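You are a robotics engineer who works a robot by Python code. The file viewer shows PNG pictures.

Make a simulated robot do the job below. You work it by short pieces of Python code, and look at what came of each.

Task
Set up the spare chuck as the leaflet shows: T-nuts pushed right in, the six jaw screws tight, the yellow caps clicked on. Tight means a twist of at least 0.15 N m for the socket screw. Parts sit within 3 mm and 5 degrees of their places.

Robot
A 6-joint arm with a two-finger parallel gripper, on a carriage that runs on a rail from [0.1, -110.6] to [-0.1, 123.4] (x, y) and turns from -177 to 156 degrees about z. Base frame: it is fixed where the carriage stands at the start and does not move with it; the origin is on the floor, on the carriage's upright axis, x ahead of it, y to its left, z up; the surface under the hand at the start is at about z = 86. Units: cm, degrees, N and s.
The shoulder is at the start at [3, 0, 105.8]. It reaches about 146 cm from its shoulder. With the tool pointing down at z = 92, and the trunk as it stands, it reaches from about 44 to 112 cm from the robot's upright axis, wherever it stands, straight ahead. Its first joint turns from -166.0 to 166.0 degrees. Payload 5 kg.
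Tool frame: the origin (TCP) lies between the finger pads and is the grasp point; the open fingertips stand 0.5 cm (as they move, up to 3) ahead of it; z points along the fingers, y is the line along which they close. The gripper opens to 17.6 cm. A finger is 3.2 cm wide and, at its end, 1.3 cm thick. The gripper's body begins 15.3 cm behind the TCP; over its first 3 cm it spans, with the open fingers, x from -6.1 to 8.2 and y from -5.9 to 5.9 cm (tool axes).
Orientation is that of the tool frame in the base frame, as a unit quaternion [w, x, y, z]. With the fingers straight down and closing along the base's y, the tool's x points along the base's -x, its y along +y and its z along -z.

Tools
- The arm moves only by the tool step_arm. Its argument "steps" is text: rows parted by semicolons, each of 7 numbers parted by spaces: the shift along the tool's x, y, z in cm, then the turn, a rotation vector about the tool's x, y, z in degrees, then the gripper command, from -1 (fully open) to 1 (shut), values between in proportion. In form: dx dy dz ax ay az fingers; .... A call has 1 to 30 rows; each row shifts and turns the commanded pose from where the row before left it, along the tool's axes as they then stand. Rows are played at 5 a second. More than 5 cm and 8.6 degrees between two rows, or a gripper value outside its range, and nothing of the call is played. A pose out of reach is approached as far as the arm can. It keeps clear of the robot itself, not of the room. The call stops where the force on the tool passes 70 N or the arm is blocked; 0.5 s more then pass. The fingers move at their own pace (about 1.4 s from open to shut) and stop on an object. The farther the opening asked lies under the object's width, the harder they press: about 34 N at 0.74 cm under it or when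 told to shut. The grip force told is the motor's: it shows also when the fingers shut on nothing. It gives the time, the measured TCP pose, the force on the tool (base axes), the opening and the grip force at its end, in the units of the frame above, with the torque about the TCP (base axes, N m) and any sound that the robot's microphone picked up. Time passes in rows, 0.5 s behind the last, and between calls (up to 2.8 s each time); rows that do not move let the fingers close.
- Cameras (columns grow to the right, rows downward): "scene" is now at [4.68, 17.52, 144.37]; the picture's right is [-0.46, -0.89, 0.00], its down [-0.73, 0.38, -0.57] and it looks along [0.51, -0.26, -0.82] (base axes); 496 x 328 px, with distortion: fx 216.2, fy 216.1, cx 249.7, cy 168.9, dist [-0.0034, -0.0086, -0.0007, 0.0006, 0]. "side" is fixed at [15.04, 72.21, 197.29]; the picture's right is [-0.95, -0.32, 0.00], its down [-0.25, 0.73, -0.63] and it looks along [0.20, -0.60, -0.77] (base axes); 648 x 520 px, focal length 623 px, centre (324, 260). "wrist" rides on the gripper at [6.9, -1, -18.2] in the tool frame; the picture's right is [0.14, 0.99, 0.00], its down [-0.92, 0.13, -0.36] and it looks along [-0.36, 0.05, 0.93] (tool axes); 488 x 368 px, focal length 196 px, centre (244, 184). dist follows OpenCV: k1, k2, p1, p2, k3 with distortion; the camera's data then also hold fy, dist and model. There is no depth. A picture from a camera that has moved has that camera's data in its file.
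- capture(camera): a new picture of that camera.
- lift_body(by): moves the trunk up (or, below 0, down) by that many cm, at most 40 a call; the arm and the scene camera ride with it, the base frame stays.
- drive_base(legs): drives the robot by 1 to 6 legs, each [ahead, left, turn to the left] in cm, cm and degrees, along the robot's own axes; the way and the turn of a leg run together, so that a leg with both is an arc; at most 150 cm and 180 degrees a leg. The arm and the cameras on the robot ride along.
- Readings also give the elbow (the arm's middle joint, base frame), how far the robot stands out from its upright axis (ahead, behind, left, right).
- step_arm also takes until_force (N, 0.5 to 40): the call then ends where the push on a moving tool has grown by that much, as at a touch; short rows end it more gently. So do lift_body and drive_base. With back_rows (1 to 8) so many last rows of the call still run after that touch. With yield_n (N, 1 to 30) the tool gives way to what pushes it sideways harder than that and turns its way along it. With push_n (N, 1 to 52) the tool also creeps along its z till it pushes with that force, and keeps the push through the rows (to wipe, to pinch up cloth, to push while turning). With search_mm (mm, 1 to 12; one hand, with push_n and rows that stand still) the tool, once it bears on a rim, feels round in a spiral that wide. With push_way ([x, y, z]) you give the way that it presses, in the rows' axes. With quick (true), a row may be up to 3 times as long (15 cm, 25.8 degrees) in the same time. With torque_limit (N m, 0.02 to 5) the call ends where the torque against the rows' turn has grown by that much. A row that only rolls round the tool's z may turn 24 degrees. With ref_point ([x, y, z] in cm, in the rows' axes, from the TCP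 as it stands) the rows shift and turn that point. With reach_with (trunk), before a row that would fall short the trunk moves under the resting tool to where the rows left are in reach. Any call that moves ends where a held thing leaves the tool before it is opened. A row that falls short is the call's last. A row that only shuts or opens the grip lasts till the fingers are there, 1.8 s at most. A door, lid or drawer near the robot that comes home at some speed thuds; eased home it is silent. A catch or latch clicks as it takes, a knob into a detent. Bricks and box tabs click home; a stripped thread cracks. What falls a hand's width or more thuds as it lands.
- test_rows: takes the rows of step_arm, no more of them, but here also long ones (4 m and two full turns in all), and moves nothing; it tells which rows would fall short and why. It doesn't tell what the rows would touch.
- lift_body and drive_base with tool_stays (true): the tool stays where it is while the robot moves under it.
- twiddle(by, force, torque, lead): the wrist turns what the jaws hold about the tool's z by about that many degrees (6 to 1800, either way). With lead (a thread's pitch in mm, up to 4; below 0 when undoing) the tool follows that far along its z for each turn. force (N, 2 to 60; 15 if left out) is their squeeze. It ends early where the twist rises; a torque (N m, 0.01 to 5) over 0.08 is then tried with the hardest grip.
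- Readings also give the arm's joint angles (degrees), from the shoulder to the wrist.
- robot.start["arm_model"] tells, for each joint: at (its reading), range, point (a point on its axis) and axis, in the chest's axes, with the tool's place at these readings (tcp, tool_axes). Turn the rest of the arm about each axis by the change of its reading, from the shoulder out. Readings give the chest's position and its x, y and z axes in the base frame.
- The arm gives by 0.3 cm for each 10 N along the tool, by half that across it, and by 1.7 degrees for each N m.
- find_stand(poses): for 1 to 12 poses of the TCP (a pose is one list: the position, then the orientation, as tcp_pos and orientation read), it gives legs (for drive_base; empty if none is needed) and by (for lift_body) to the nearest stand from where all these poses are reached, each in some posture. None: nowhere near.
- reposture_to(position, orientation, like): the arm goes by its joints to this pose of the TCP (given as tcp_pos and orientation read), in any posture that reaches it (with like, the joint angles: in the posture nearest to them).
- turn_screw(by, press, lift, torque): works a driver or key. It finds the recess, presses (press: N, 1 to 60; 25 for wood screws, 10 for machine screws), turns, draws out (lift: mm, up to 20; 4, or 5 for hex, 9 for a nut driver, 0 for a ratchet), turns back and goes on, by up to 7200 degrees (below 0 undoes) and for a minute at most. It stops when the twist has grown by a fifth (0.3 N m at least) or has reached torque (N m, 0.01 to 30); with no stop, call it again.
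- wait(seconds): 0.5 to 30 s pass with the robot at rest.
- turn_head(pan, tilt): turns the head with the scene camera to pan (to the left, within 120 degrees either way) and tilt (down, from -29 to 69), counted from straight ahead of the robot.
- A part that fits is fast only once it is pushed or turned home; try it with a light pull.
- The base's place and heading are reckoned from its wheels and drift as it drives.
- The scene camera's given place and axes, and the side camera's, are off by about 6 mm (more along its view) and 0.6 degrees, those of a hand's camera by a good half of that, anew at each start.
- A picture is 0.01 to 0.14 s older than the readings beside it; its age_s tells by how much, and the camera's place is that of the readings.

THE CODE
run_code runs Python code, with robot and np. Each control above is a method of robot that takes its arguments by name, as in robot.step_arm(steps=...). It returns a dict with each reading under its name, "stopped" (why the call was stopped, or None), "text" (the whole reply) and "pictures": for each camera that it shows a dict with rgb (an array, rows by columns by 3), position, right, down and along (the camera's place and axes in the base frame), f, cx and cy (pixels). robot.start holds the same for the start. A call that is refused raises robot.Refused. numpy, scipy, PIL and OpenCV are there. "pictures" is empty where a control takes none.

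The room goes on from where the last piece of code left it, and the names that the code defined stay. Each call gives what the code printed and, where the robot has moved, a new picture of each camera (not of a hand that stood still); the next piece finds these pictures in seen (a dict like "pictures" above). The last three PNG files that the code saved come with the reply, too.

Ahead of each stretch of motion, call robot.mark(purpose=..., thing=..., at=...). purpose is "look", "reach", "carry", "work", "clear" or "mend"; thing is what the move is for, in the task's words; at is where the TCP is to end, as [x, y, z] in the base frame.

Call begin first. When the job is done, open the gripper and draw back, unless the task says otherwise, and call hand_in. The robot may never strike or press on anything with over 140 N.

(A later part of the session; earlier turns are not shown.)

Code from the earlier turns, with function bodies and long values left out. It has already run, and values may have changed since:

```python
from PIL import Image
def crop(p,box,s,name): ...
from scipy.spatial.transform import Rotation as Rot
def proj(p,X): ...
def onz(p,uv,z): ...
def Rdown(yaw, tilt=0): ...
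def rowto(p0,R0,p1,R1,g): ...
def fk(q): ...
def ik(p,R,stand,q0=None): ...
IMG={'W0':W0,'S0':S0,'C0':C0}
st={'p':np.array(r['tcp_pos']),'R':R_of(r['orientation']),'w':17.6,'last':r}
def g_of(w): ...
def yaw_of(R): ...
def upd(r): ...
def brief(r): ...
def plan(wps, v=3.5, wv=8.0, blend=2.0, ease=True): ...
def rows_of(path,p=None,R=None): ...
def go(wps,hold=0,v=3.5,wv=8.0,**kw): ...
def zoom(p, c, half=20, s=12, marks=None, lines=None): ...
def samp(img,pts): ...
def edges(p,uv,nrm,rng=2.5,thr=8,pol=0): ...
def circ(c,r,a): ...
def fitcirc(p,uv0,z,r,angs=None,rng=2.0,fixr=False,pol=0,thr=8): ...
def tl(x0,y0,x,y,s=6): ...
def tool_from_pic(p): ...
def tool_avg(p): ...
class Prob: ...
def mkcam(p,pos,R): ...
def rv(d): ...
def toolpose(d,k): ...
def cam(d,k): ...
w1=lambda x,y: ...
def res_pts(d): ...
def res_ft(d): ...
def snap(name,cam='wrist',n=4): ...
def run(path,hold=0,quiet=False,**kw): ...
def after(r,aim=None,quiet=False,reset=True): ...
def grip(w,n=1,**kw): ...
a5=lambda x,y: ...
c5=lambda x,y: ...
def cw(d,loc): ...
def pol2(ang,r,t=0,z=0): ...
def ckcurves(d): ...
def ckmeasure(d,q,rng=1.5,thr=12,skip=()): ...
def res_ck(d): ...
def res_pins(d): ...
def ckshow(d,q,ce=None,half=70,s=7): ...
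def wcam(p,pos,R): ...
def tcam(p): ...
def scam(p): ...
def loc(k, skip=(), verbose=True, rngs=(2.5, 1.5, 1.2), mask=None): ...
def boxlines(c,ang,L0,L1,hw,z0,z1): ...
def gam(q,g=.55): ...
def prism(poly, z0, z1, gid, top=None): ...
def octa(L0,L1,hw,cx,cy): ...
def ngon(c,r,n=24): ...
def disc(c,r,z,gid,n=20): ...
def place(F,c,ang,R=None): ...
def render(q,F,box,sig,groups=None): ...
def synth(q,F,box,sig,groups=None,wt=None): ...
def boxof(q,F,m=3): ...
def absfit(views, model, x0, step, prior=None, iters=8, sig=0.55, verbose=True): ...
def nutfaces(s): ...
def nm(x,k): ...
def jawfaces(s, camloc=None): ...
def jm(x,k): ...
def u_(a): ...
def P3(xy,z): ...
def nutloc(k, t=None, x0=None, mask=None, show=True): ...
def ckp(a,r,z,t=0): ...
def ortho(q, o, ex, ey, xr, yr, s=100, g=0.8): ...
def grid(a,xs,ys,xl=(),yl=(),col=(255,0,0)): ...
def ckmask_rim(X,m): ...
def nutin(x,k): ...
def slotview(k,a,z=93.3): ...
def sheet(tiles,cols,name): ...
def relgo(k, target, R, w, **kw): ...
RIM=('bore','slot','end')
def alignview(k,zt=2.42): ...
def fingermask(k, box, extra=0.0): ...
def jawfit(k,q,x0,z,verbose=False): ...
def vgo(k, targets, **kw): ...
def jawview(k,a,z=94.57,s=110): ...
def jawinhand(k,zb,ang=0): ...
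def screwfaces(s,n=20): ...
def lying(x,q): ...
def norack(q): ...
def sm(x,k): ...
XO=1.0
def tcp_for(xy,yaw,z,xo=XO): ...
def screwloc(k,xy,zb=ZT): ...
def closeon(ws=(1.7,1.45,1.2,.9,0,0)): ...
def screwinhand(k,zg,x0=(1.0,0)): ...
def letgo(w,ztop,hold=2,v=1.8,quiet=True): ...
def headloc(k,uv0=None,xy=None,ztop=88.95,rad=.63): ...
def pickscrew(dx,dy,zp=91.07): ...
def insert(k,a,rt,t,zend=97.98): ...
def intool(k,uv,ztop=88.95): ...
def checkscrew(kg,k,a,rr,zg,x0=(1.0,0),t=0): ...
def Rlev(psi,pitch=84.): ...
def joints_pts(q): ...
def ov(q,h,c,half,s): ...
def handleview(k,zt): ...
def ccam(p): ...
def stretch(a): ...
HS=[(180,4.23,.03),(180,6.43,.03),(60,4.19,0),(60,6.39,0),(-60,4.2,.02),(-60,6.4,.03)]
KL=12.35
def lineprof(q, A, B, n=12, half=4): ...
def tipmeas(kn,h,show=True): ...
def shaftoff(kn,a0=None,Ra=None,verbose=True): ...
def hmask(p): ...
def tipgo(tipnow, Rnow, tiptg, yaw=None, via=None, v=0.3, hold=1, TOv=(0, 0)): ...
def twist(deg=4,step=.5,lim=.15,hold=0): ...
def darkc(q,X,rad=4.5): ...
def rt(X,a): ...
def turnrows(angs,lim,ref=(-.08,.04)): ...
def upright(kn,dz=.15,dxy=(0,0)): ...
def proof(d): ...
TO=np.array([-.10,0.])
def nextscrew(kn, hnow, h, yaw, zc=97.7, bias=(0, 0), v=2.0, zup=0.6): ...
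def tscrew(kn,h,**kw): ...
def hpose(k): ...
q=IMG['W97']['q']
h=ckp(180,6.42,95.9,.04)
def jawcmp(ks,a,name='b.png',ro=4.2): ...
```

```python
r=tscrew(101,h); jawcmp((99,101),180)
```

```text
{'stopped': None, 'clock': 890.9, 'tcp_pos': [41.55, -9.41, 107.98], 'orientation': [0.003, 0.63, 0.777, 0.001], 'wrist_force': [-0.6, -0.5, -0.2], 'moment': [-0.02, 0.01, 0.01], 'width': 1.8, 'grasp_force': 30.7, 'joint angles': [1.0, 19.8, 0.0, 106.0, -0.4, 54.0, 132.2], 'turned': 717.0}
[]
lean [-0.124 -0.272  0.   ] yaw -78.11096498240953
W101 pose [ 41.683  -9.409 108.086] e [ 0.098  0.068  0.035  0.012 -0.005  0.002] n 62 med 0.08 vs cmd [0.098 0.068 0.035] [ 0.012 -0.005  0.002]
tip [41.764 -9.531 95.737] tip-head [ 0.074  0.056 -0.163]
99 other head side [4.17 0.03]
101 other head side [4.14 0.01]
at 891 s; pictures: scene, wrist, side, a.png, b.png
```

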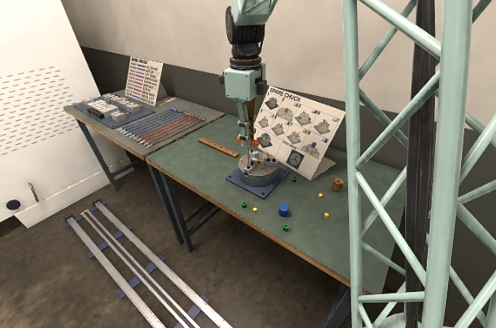

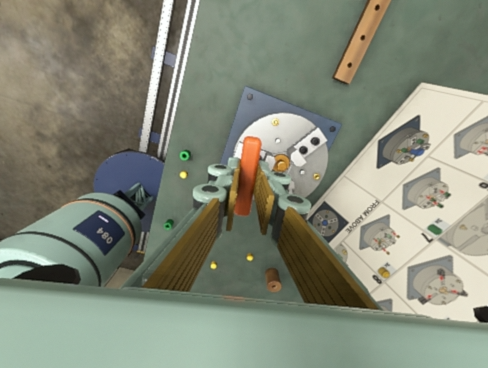

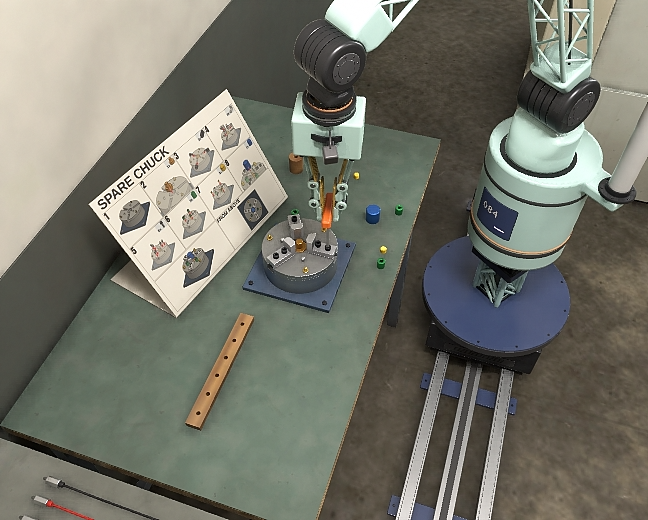

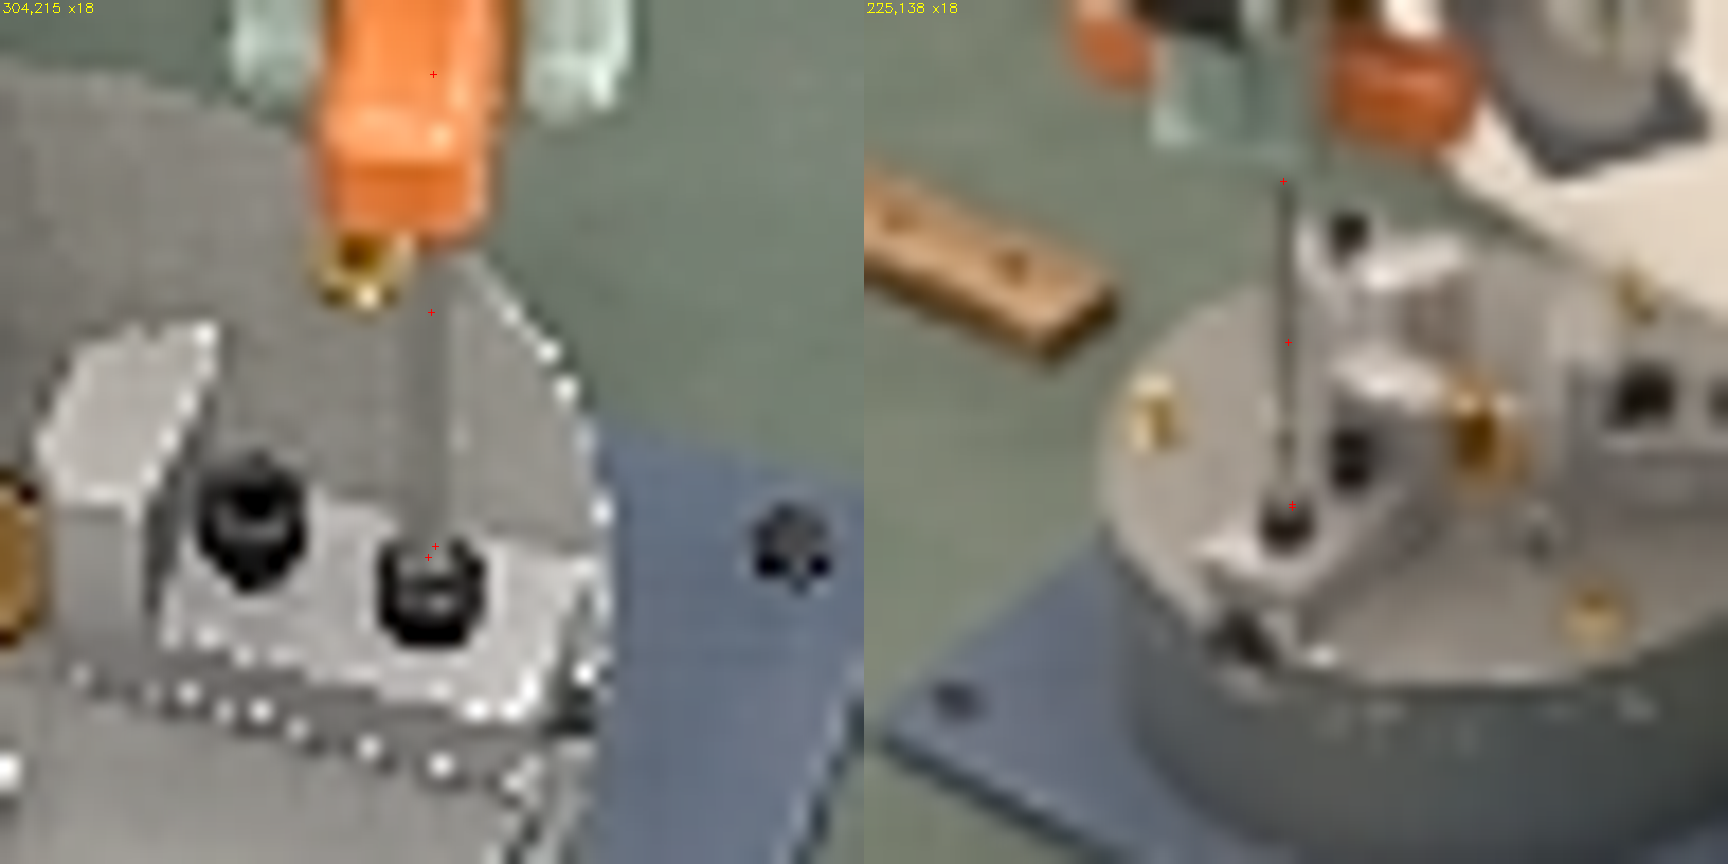

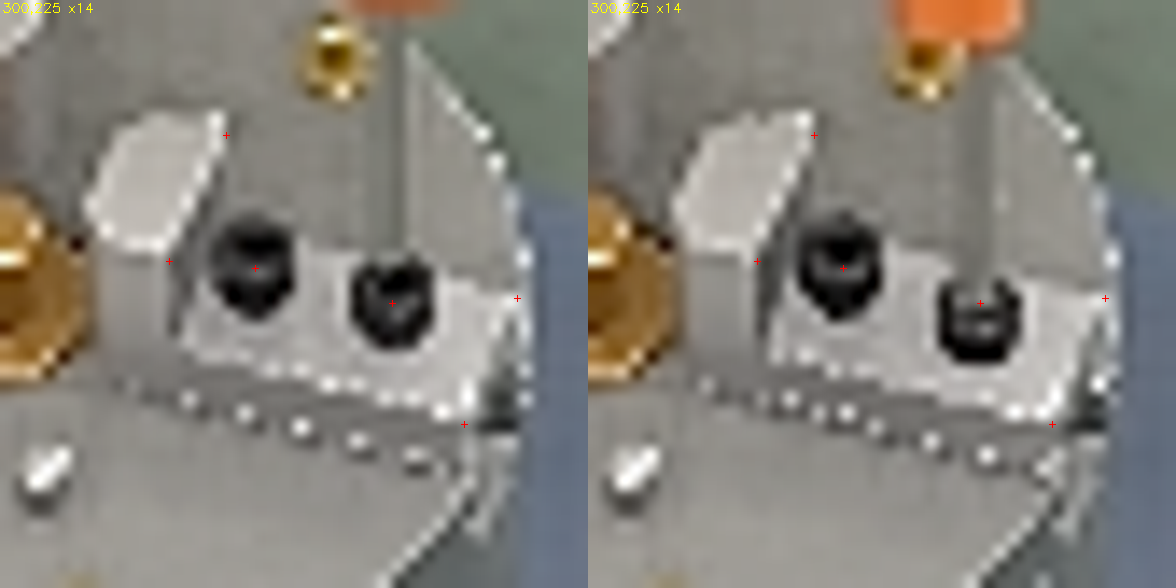

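```python
r=tscrew(102,h); jawcmp((99,102),180)
```

```text
{'stopped': 'the twist has grown', 'clock': 899.1, 'tcp_pos': [41.74, -9.57, 107.49], 'orientation': [-0.003, 0.289, 0.957, 0.002], 'wrist_force': [0.3, -0.3, 2.0], 'moment': [-0.03, -0.08, -0.03], 'width': 1.8, 'grasp_force': 30.9, 'joint angles': [1.5, 20.1, 0.0, 106.5, 0.5, 53.2, 86.5], 'turned': 122.0}
[]
lean [ 0.299  0.268 -0.   ] yaw -33.58221860141502
W102 pose [ 41.746  -9.522 107.502] e [ 0.028  0.049 -0.081  0.009  0.007  0.002] n 48 med 0.08 vs cmd [ 0.028  0.049 -0.081] [0.009 0.007 0.002]
tip [41.77  -9.511 95.152] tip-head [ 0.08   0.076 -0.748]
99 other head side [4.17 0.03]
102 other head side [4.12 0.06]
at 899 s; pictures: scene, wrist, side, a.png, b.png
```

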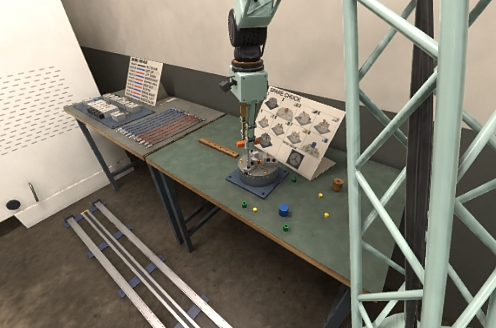

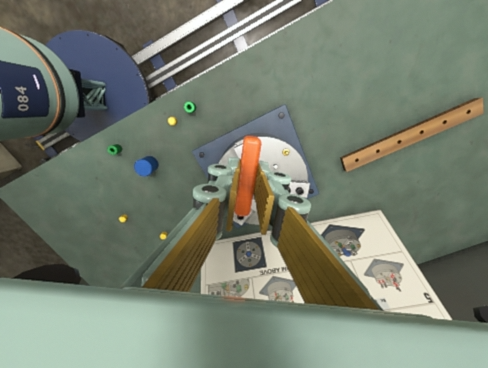

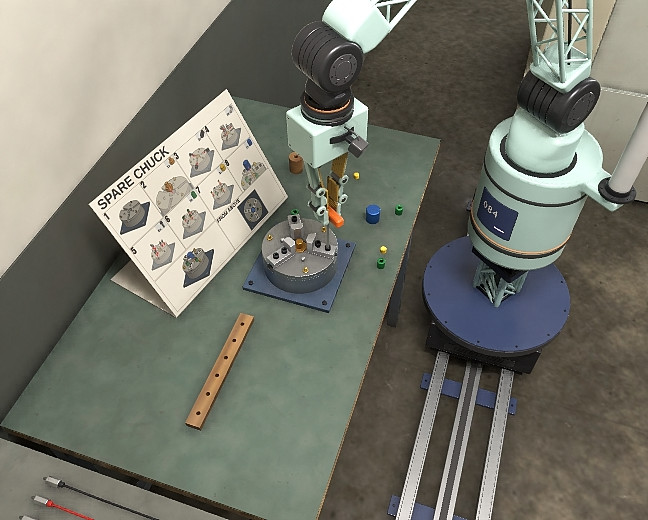

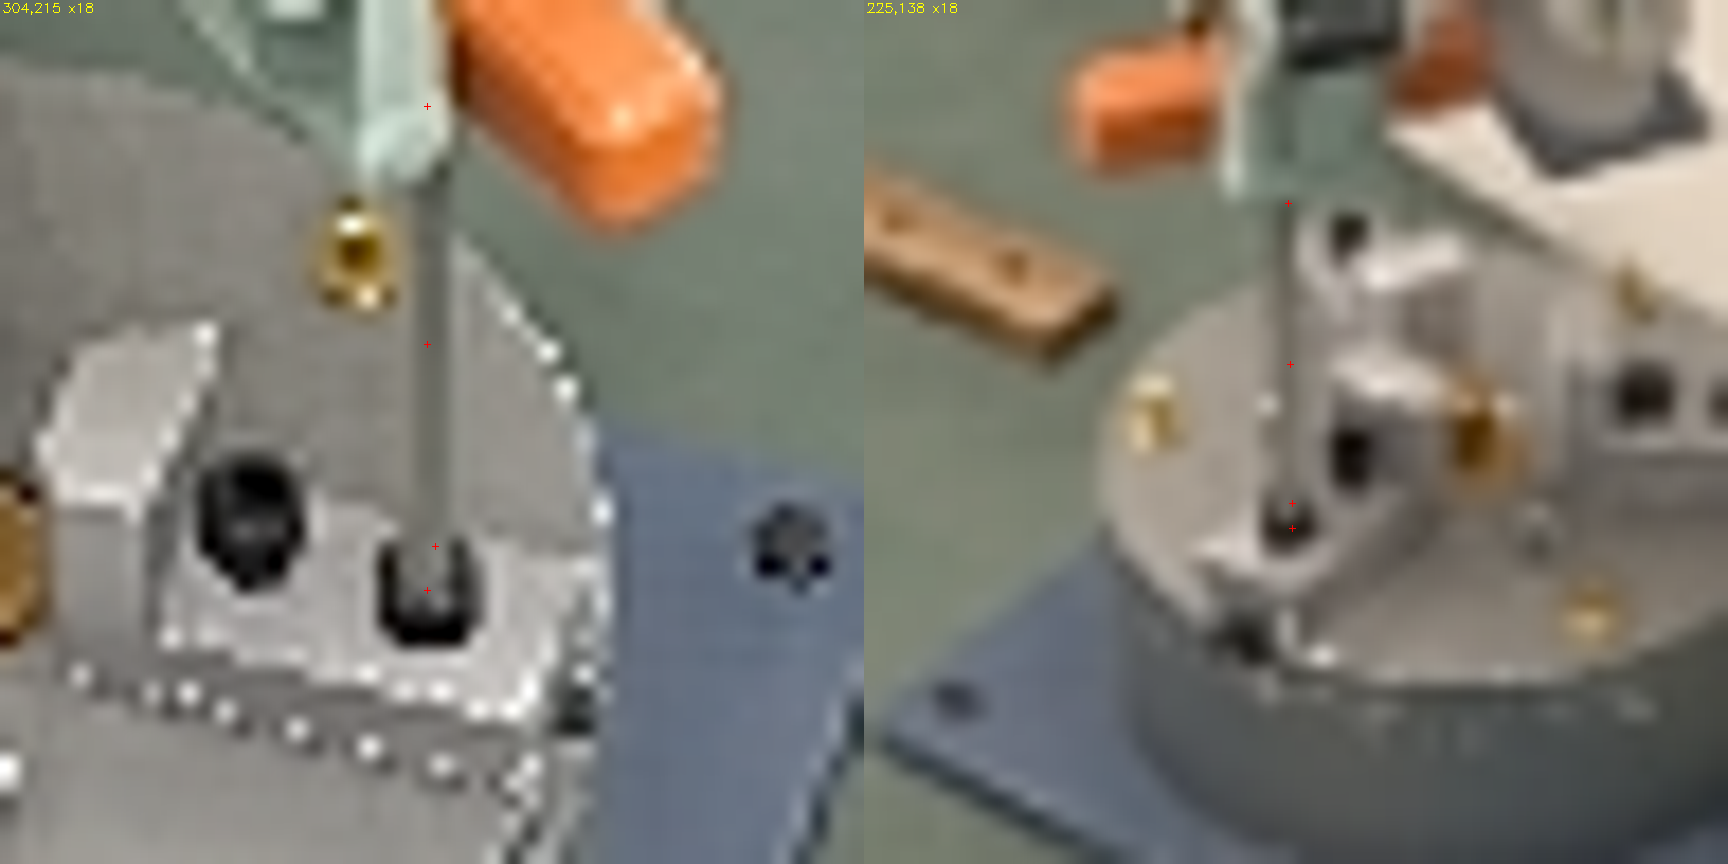

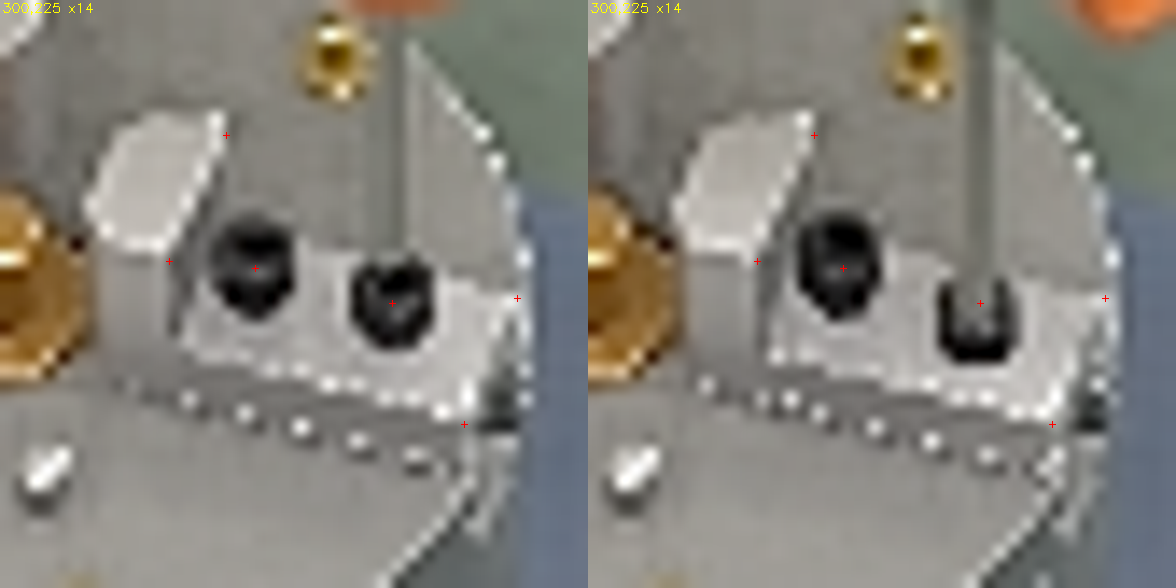

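```python
r=turnrows([.8]*30,.25,ref=(-.1,0))
if r['stopped']:
    h=ckp(180,4.16,95.9,.03)
    robot.mark(purpose='carry',thing='hex key to the sixth jaw screw',at=[float(x) for x in h+[0,0,KL+.6]])
    r=nextscrew(103,None,h,yaw_of(st['R'])+4,zc=96.6,v=1.0)
    tipmeas(104,h)
```

```text
turn stopped in row 17: the torque grew by the amount asked; the commanded pose is now the measured one M [0.0, 0.02, 0.06] F [-2.1, -0.2, 0.2] yaw -33.58221860141502 -> -44.59697044414314 p [ 41.649  -9.495 107.548] []
W103 pose [ 41.705  -9.465 107.587] e [ 0.056  0.03   0.039  0.002 -0.005  0.001] n 47 med 0.08 vs cmd [0.056 0.03  0.039] [ 0.002 -0.005  0.001]
tip now [41.763 -9.533 95.237]
t 904.8 p [43.77, -9.52, 108.9] yaw -40.71 z [0.008, -0.001, -1.0] F [-0.1, 0.0, -0.7] M [-0.01, -0.01, -0.01] w 1.8 gf 31.6 stop None
   | joints allow a turn about the tool's z of: [80.0, -260.0]
   aim [ 43.87  -9.51 108.85] err [-0.1  -0.01  0.05] [0.02 0.03 0.04] [-0.05 -0.47 -0.11] [ 0.03 -0.39 -0.04]
W104 pose [ 43.818  -9.522 108.872] e [-0.012 -0.019 -0.022  0.002  0.001 -0.001] n 65 med 0.07 vs cmd [-0.055 -0.01   0.022] [-0.007 -0.429 -0.079]
tip [43.987 -9.588 96.523] tip-head [ 0.037 -0.011  0.623]
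at 905 s; pictures: scene, wrist, side, a.png
```

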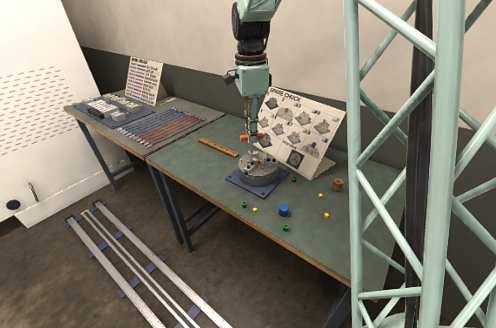

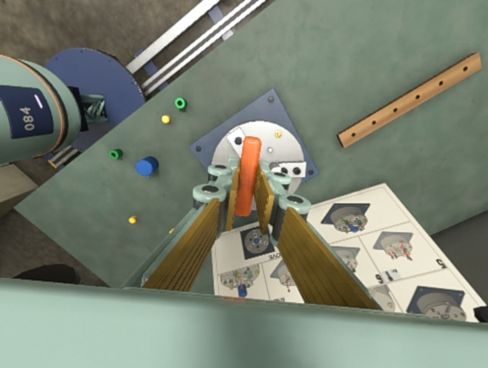

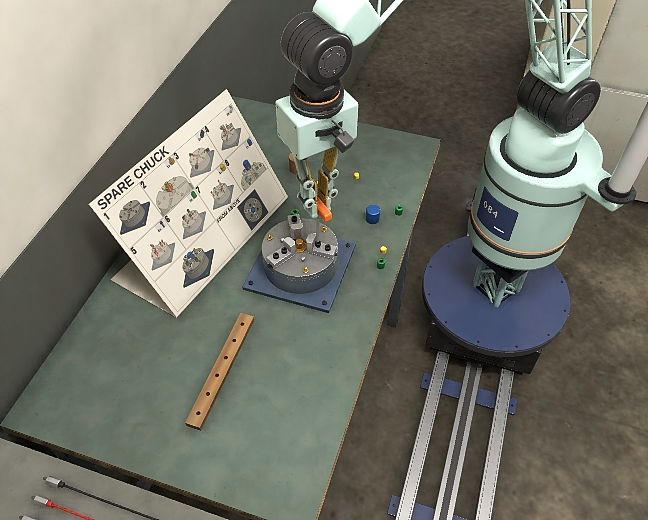

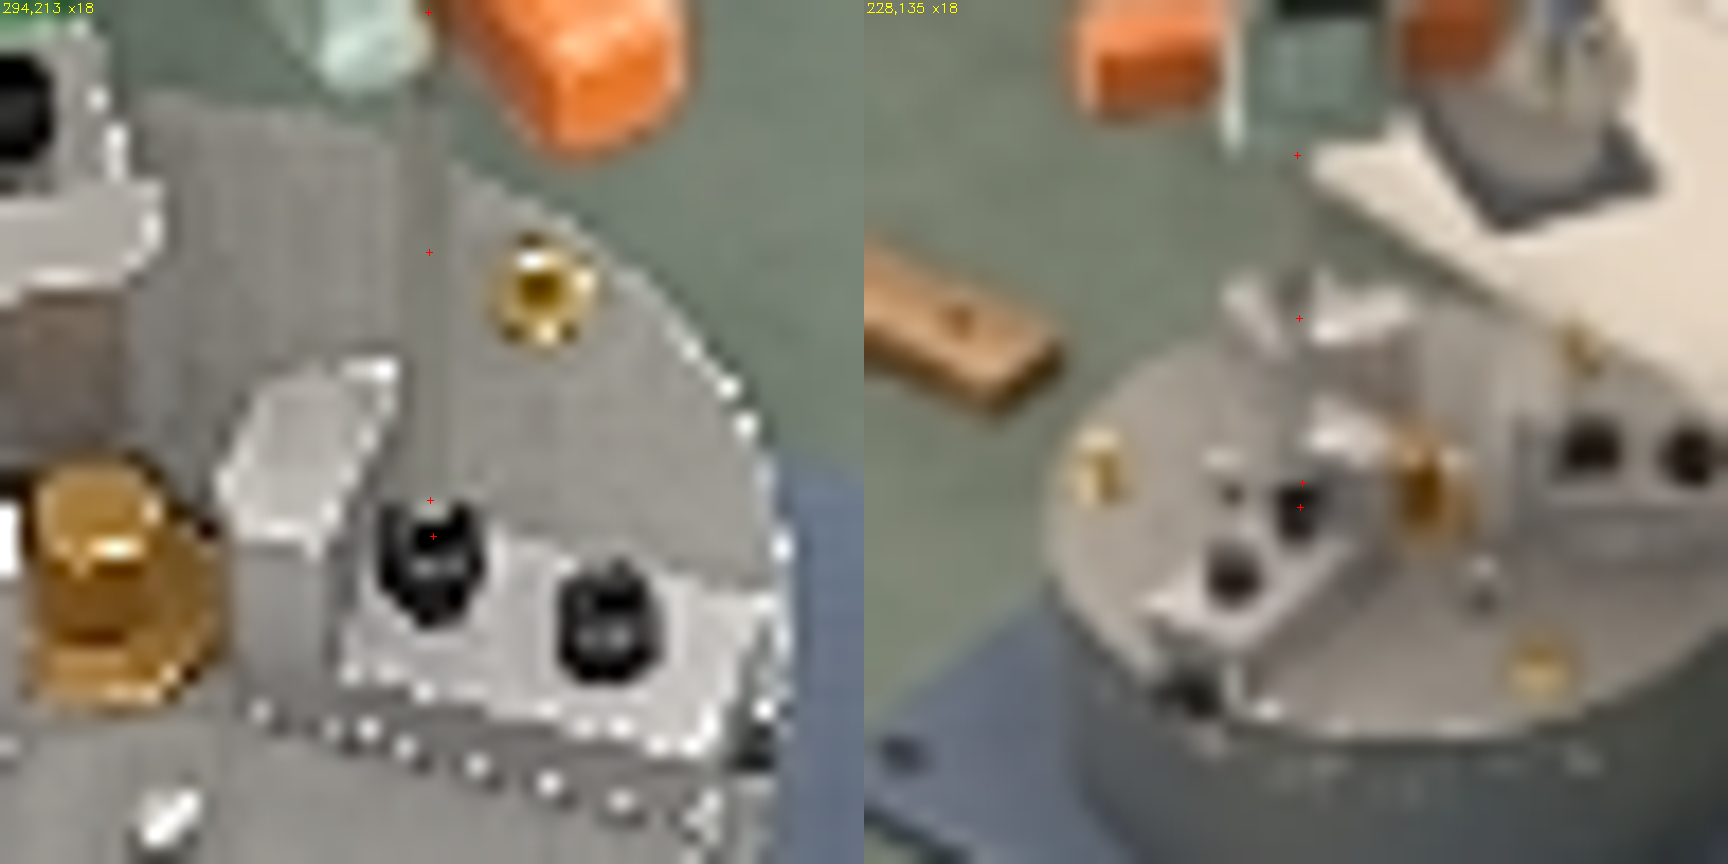

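```python
robot.mark(purpose='work',thing='sixth jaw screw, with the hex key',at=[float(x) for x in h+[0,0,KL-.7]])
r=tscrew(105,h)
```

```text
{'stopped': None, 'clock': 954.7, 'tcp_pos': [43.75, -9.5, 108.51], 'orientation': [0.001, 0.676, 0.737, 0.0], 'wrist_force': [0.3, -0.3, -0.5], 'moment': [0.02, -0.03, 0.01], 'width': 1.8, 'grasp_force': 30.7, 'joint angles': [2.7, 20.8, 0.0, 104.0, -0.1, 55.2, 137.2], 'turned': 694.0}
[]
lean [-0.032 -0.054  0.   ] yaw -85.02482201674722
W105 pose [ 43.962  -9.46  108.437] e [ 0.104  0.041 -0.058  0.014  0.001  0.001] n 73 med 0.09 vs cmd [ 0.104  0.041 -0.058] [0.014 0.001 0.001]
tip [43.982 -9.564 96.087] tip-head [0.033 0.013 0.187]
at 955 s; pictures: scene, wrist, side, a.png
```

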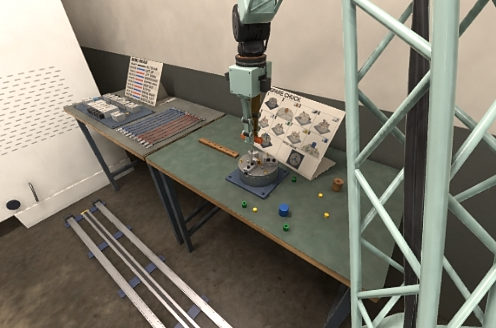

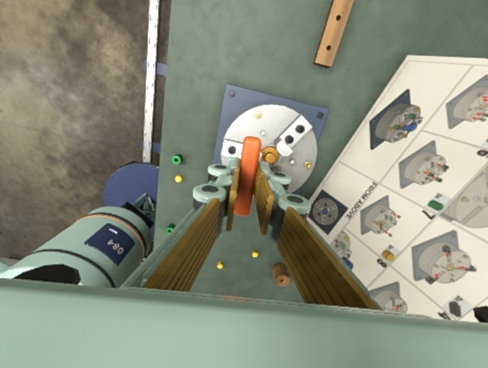

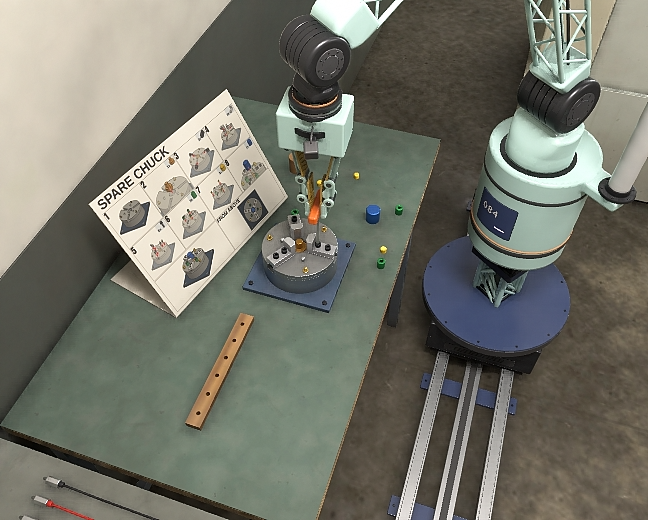

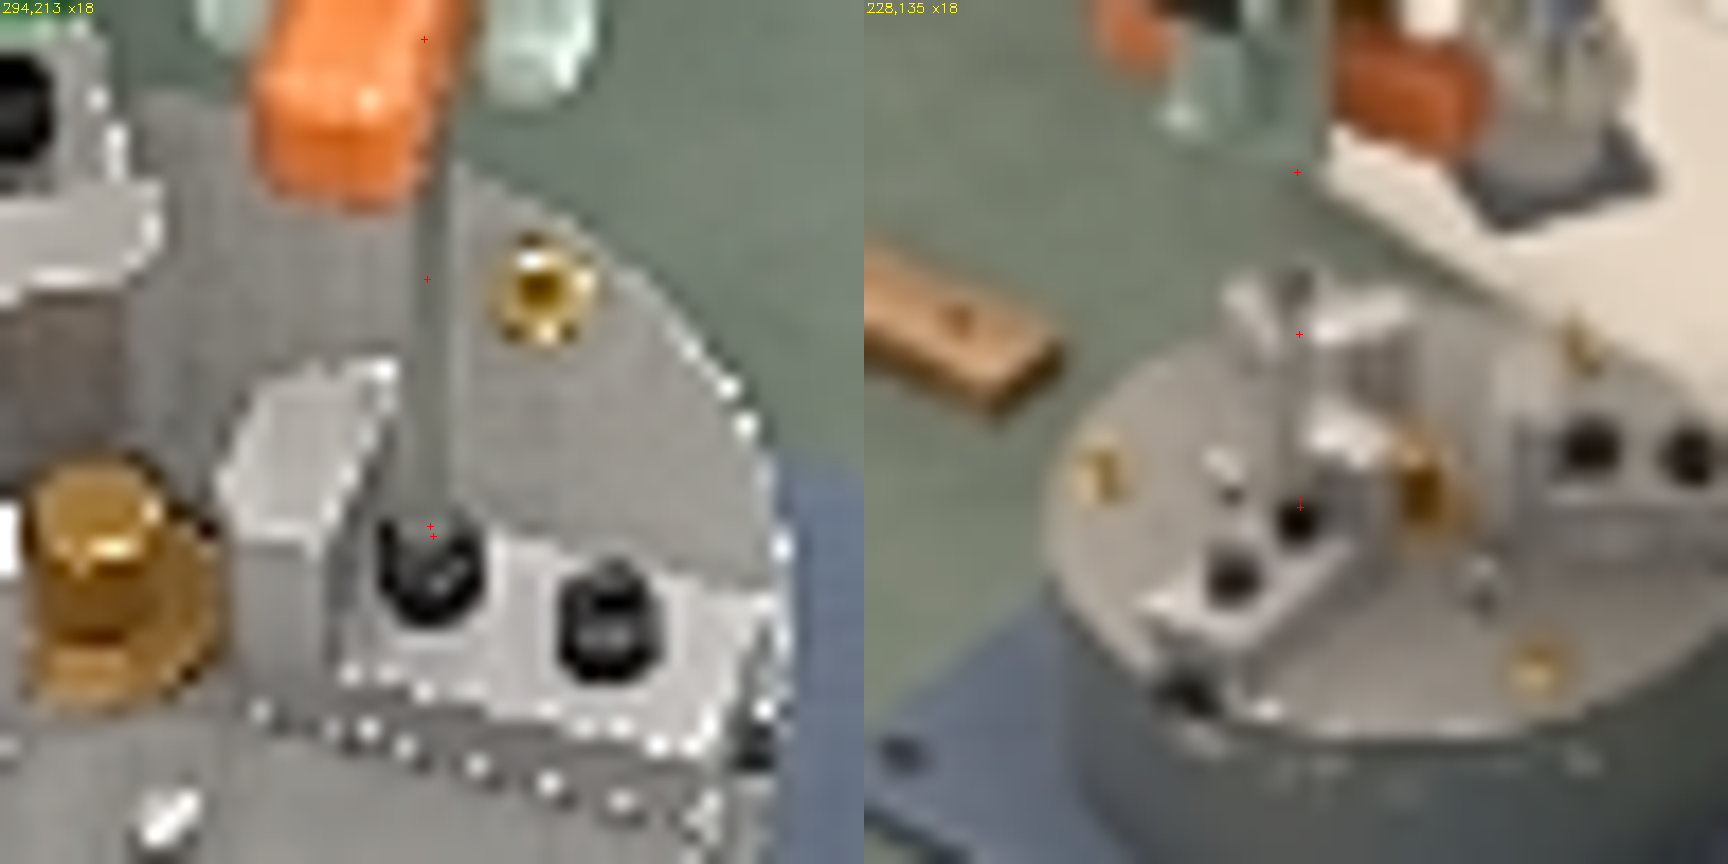

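```python
r=tscrew(106,h)
```

```text
{'stopped': 'the twist has grown', 'clock': 999.4, 'tcp_pos': [43.8, -9.55, 107.54], 'orientation': [0.001, 0.64, 0.769, -0.001], 'wrist_force': [0.3, 0.1, 0.6], 'moment': [0.02, 0.03, -0.01], 'width': 1.8, 'grasp_force': 31.1, 'joint angles': [2.6, 21.2, 0.0, 104.6, -0.1, 54.2, 131.8], 'turned': 762.0}
[]
lean [-0.146  0.001 -0.   ] yaw -79.49335185594178
W106 pose [ 43.95   -9.481 107.519] e [ 0.065  0.11   0.007  0.017 -0.001  0.002] n 67 med 0.1 vs cmd [0.065 0.11  0.007] [ 0.017 -0.001  0.002]
tip [43.969 -9.607 95.169] tip-head [ 0.019 -0.03  -0.731]
at 999 s; pictures: scene, wrist, side, a.png
```

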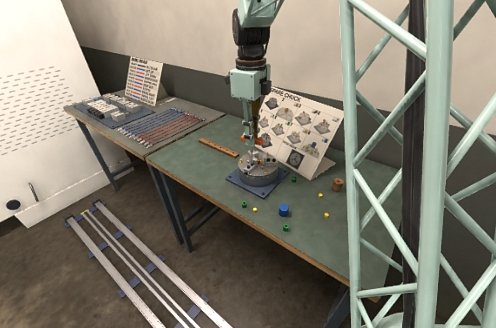

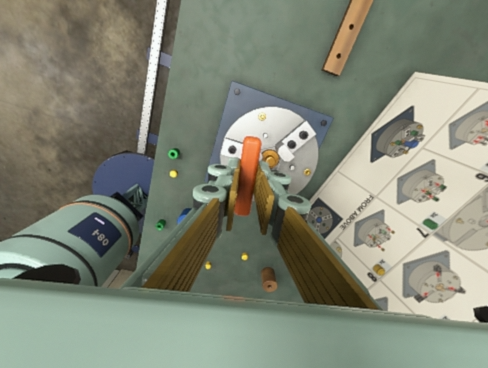

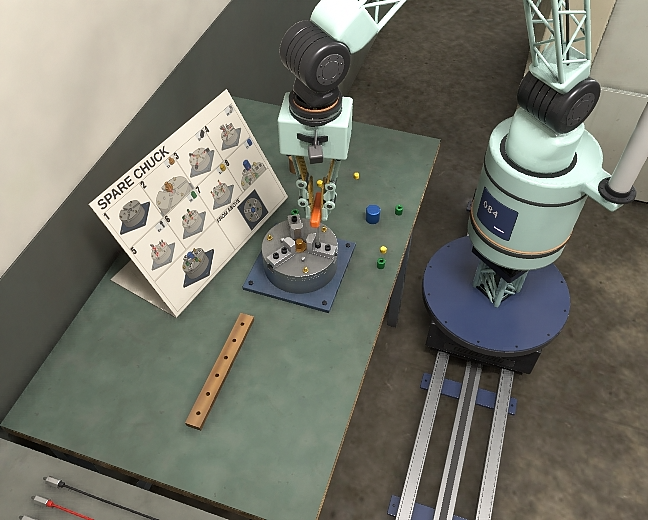

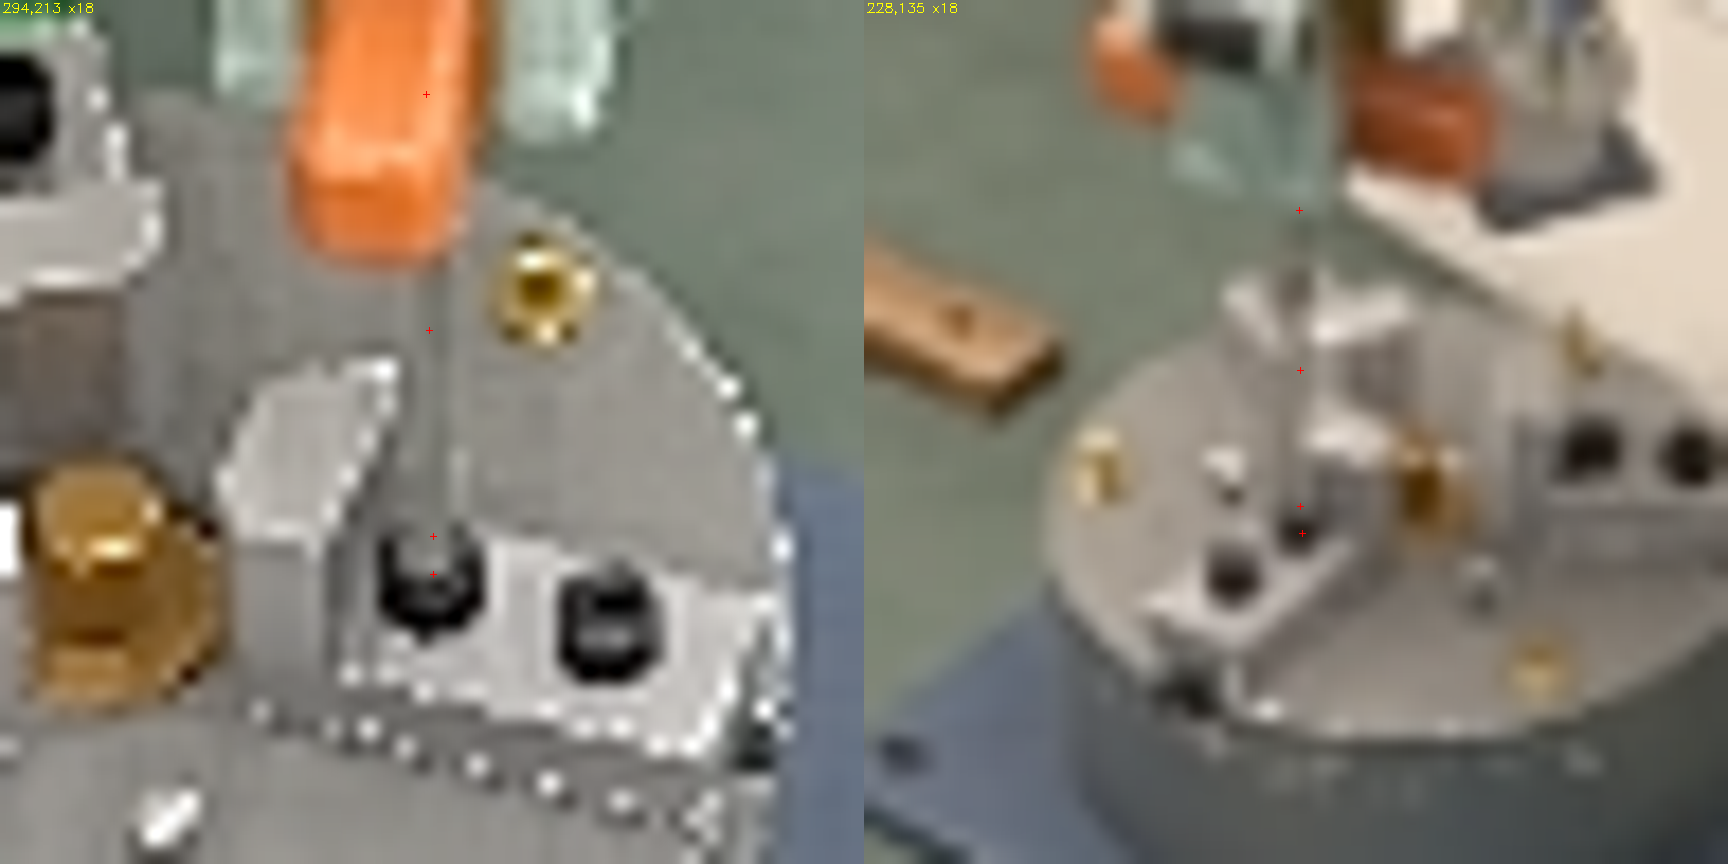

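```python
r=turnrows([.8]*28,.25,ref=(-.1,0))
if r['stopped']:
    W=snap('W107'); a0,Ra=loc('W107',skip=RIM); st['p']=a0.copy(); st['R']=Ra; y0=yaw_of(Ra)
    tg=np.array([60.08,-39.63,104.2])
    robot.mark(purpose='carry',thing='hex key back to its stand',at=[60.08,-39.63,98.45])
    R1=Rdown(y0+1.5)
    p1=plan([(a0+[0,0,.03],Ra*Rot.from_euler('z',-1.5,degrees=True),None,.1),(a0+[0,0,1.1],R1,None,.8)],wv=2,ease=False)
    sp,sR=st['p'],st['R']; st['p'],st['R']=p1[-1][0],p1[-1][1]
    p2=plan([(a0+[0,0,2.9],Rdown(y0+10),None,1.5),((47.5,-16.5,111.0),Rdown(y0+55),None),((54,-29,109.5),Rdown(y0+120),None),(tg+[-.6,1.0,1.6],Rdown(84),None),(tg,Rdown(90),None,1.0)],v=3,wv=8)
    st['p'],st['R']=sp,sR
    r=run(p1+p2,hold=1)
    W=snap('W108');S=snap('S108','side',8);C=snap('C108','scene',8)
    a0,Ra=tool_avg(W); a0=a0+[.06,0,0]; W['T']=(a0,Ra); W['q']=wcam(W,a0,Ra); qs=scam(S); qc=ccam(C); h=np.array([60.07,-39.55,90.4])
    ax=[a0+Ra.apply([TO[0],TO[1],d]) for d in (4,8,KL)]+[h]; print('tip',ax[2])
    sheet([zoom(gam(qs,.8),proj(qs,h+[0,0,2])[0],22,18,proj(qs,ax)), zoom(gam(qc,.8),proj(qc,h+[0,0,2])[0],22,18,proj(qc,ax)),zoom(gam(W['q'],.8),proj(W['q'],h)[0],26,15,None,[proj(W['q'],circ(h,rr,np.arange(0,361,10.))) for rr in (.6,1.75)])],3,'a.png')
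```

```text
turn stopped in row 9: the torque grew by the amount asked; the commanded pose is now the measured one M [-0.18, 0.05, 0.08] F [0.6, -0.4, 0.2] yaw -79.49335185594178 -> -84.67191518759839 p [ 43.843  -9.581 107.536] []
W107 pose [ 43.953  -9.497 107.551] e [ 0.109  0.083  0.015  0.014 -0.001  0.002] n 72 med 0.1 vs cmd [0.109 0.083 0.015] [ 0.014 -0.001  0.002]
t 1007.6 p [59.92, -39.64, 104.23] yaw 89.84 z [-0.001, -0.004, -1.0] F [0.5, -0.4, -0.1] M [-0.05, 0.0, -0.02] w 1.8 gf 31.4 stop None
   | joints allow a turn about the tool's z of: [240.0, -100.0]
   aim [ 60.08 -39.63 104.2 ] err [-0.16 -0.01  0.03] [-0.01  0.    0.01] [-0.24  0.08 -0.16] [-0.29 -0.05 -0.12]
tip [ 60.051 -39.592  91.872]
at 1008 s; pictures: scene, wrist, side, a.png
```

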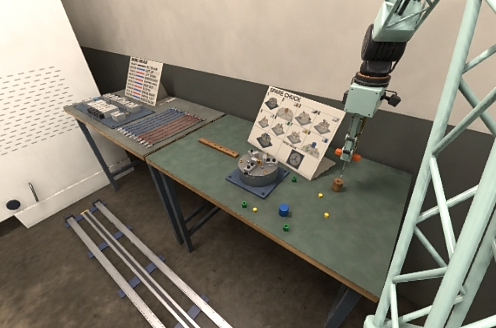

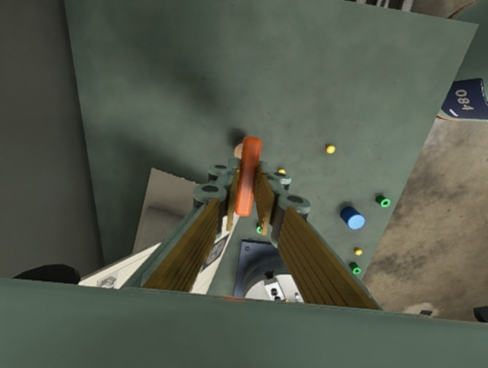

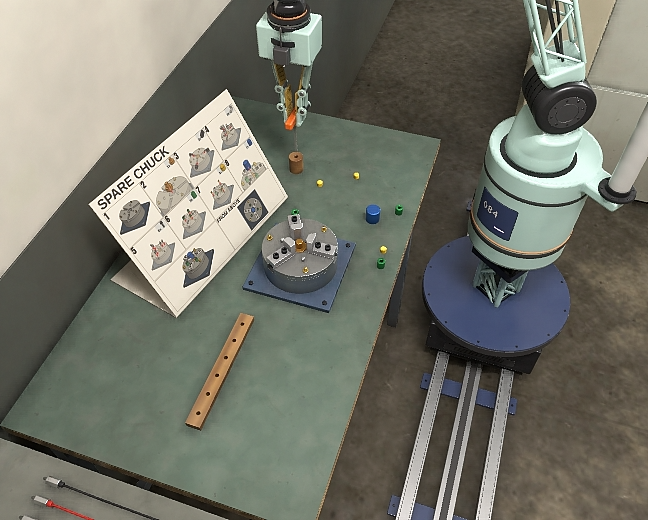

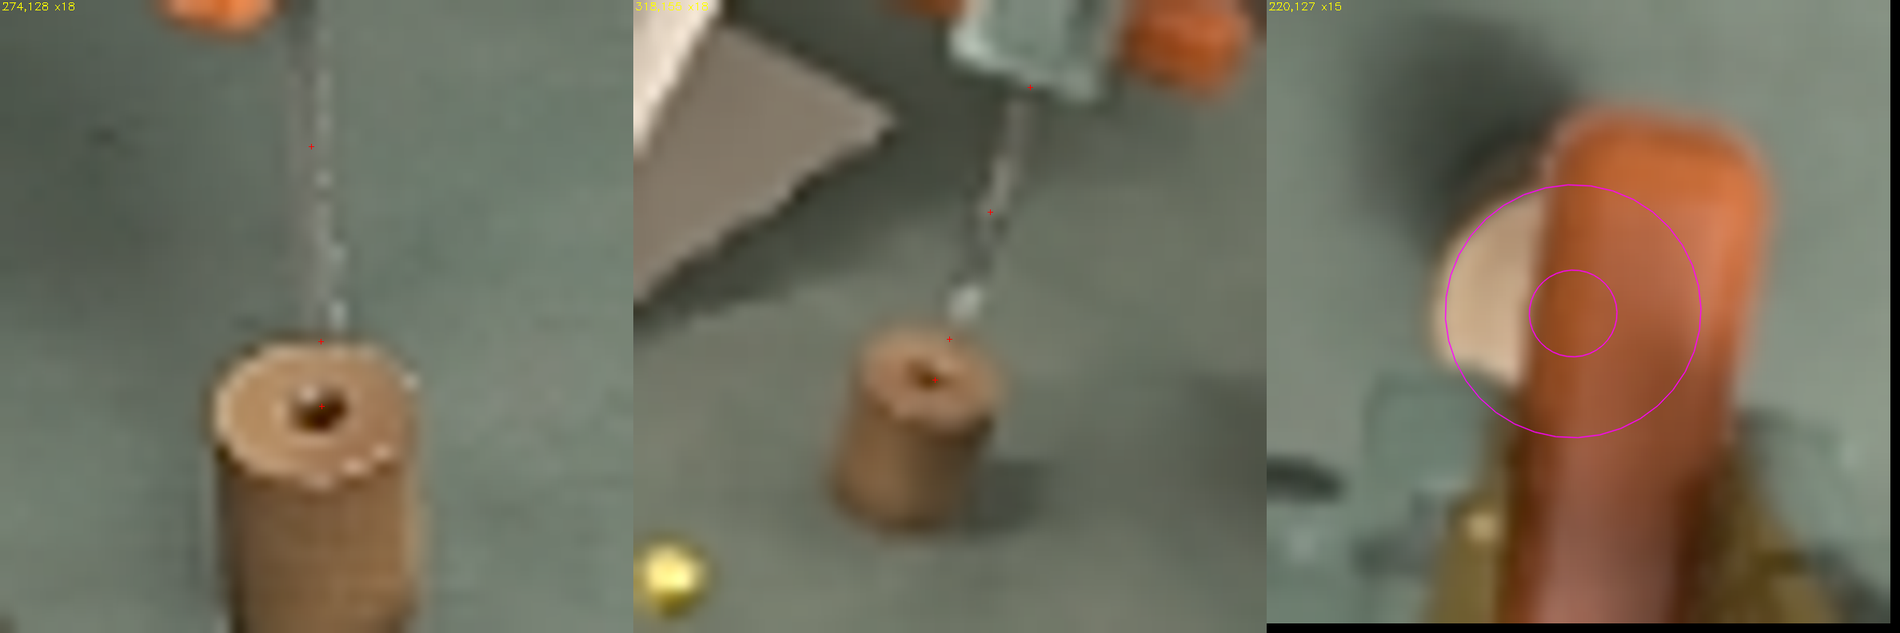

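```python
p0=st['p']+[.08,.11,0]
r=go([(p0-[0,0,.8],None,None,.5),(P3(p0,98.9),None,None,.5),(P3(p0,98.3),None,None,.2)],until_force=4)
print(r['text'])
```

```text
t 1011.0 p [59.91, -39.71, 98.16] yaw 89.76 z [0.003, -0.0, -1.0] F [-0.6, -1.0, 1.8] M [-0.04, 0.06, -0.01] w 1.8 gf 31.0 stop None
   | joints allow a turn about the tool's z of: [240.0, -100.0]
   aim [ 60.16 -39.52  98.3 ] err [-0.25 -0.19 -0.14] [-0.12 -0.13  0.02] [ 0.   -0.16 -0.24] [ 0.02 -0.26 -0.2 ]
clock: 1011.0
tcp_pos: [59.91, -39.71, 98.16]
orientation: [0.001, -0.706, 0.709, -0.001]
wrist_force: [-0.6, -1.0, 1.8]
moment: [-0.04, 0.06, -0.01]
width: 1.8
grasp_force: 31.0
joint angles: [32.4, 22.2, 0.0, 117.0, -0.1, 40.6, -67.3]
elbow: [28.19, -52.6, 164.17]
joints allow a turn about the tool's z of: [240.0, -100.0]
trunk travel left (down, up): [-2.5, 32.5]
robot x, y, heading: [0.58, -66.01, 54.8]
stands out: [181.3, 63.0, 133.6, 50.0]
chest position: [0.12, -66.01, 105.78]
chest axes: [[0.576, 0.8175, 0.0001], [-0.8175, 0.576, 0.0], [-0.0001, 0.0, 1.0]]
head pan, tilt: [-18.1, 38.1]
at 1011 s; pictures: scene, wrist, side
```

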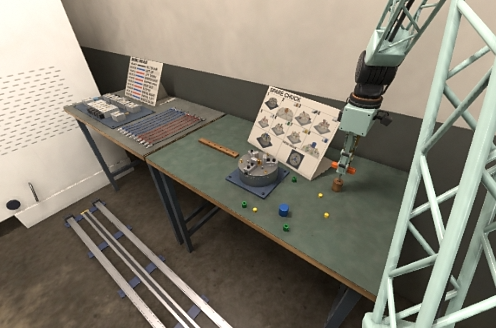

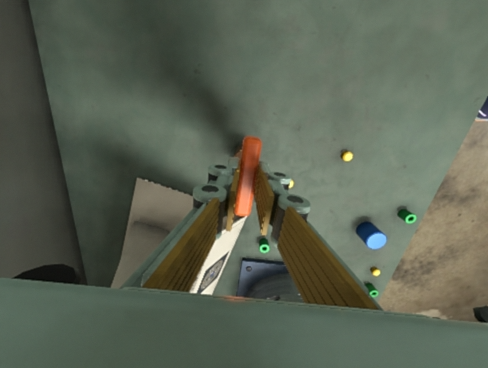

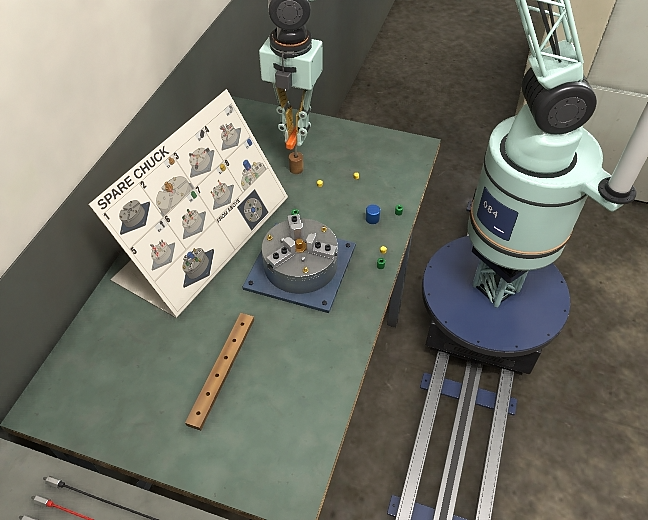

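```python
print(XO)
W=snap('W109');S=snap('S109','side',8);C=snap('C109','scene',8)
t=[np.array(Image.fromarray(IMG['W84']['rgb']).crop((290,0,488,290)).rotate(180).resize((792,1160),Image.LANCZOS)),np.array(Image.fromarray(IMG['W99']['rgb']).crop((0,0,200,190)).resize((1100,1045),Image.LANCZOS))]
sheet(t,2,'a.png')
crop(S,(80,80,420,330),5,'b.png')
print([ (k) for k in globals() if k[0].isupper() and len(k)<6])
```

```text
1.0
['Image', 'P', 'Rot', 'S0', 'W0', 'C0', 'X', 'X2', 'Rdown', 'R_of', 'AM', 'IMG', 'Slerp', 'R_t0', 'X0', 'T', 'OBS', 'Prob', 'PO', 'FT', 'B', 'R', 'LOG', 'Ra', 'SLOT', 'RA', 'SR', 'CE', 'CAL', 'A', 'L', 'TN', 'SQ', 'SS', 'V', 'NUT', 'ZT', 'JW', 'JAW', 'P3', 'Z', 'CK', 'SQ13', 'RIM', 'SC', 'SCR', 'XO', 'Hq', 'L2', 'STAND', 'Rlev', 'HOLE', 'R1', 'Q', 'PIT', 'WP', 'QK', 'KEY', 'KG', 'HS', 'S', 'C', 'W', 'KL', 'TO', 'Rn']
at 1011 s; pictures: a.png, b.png
```

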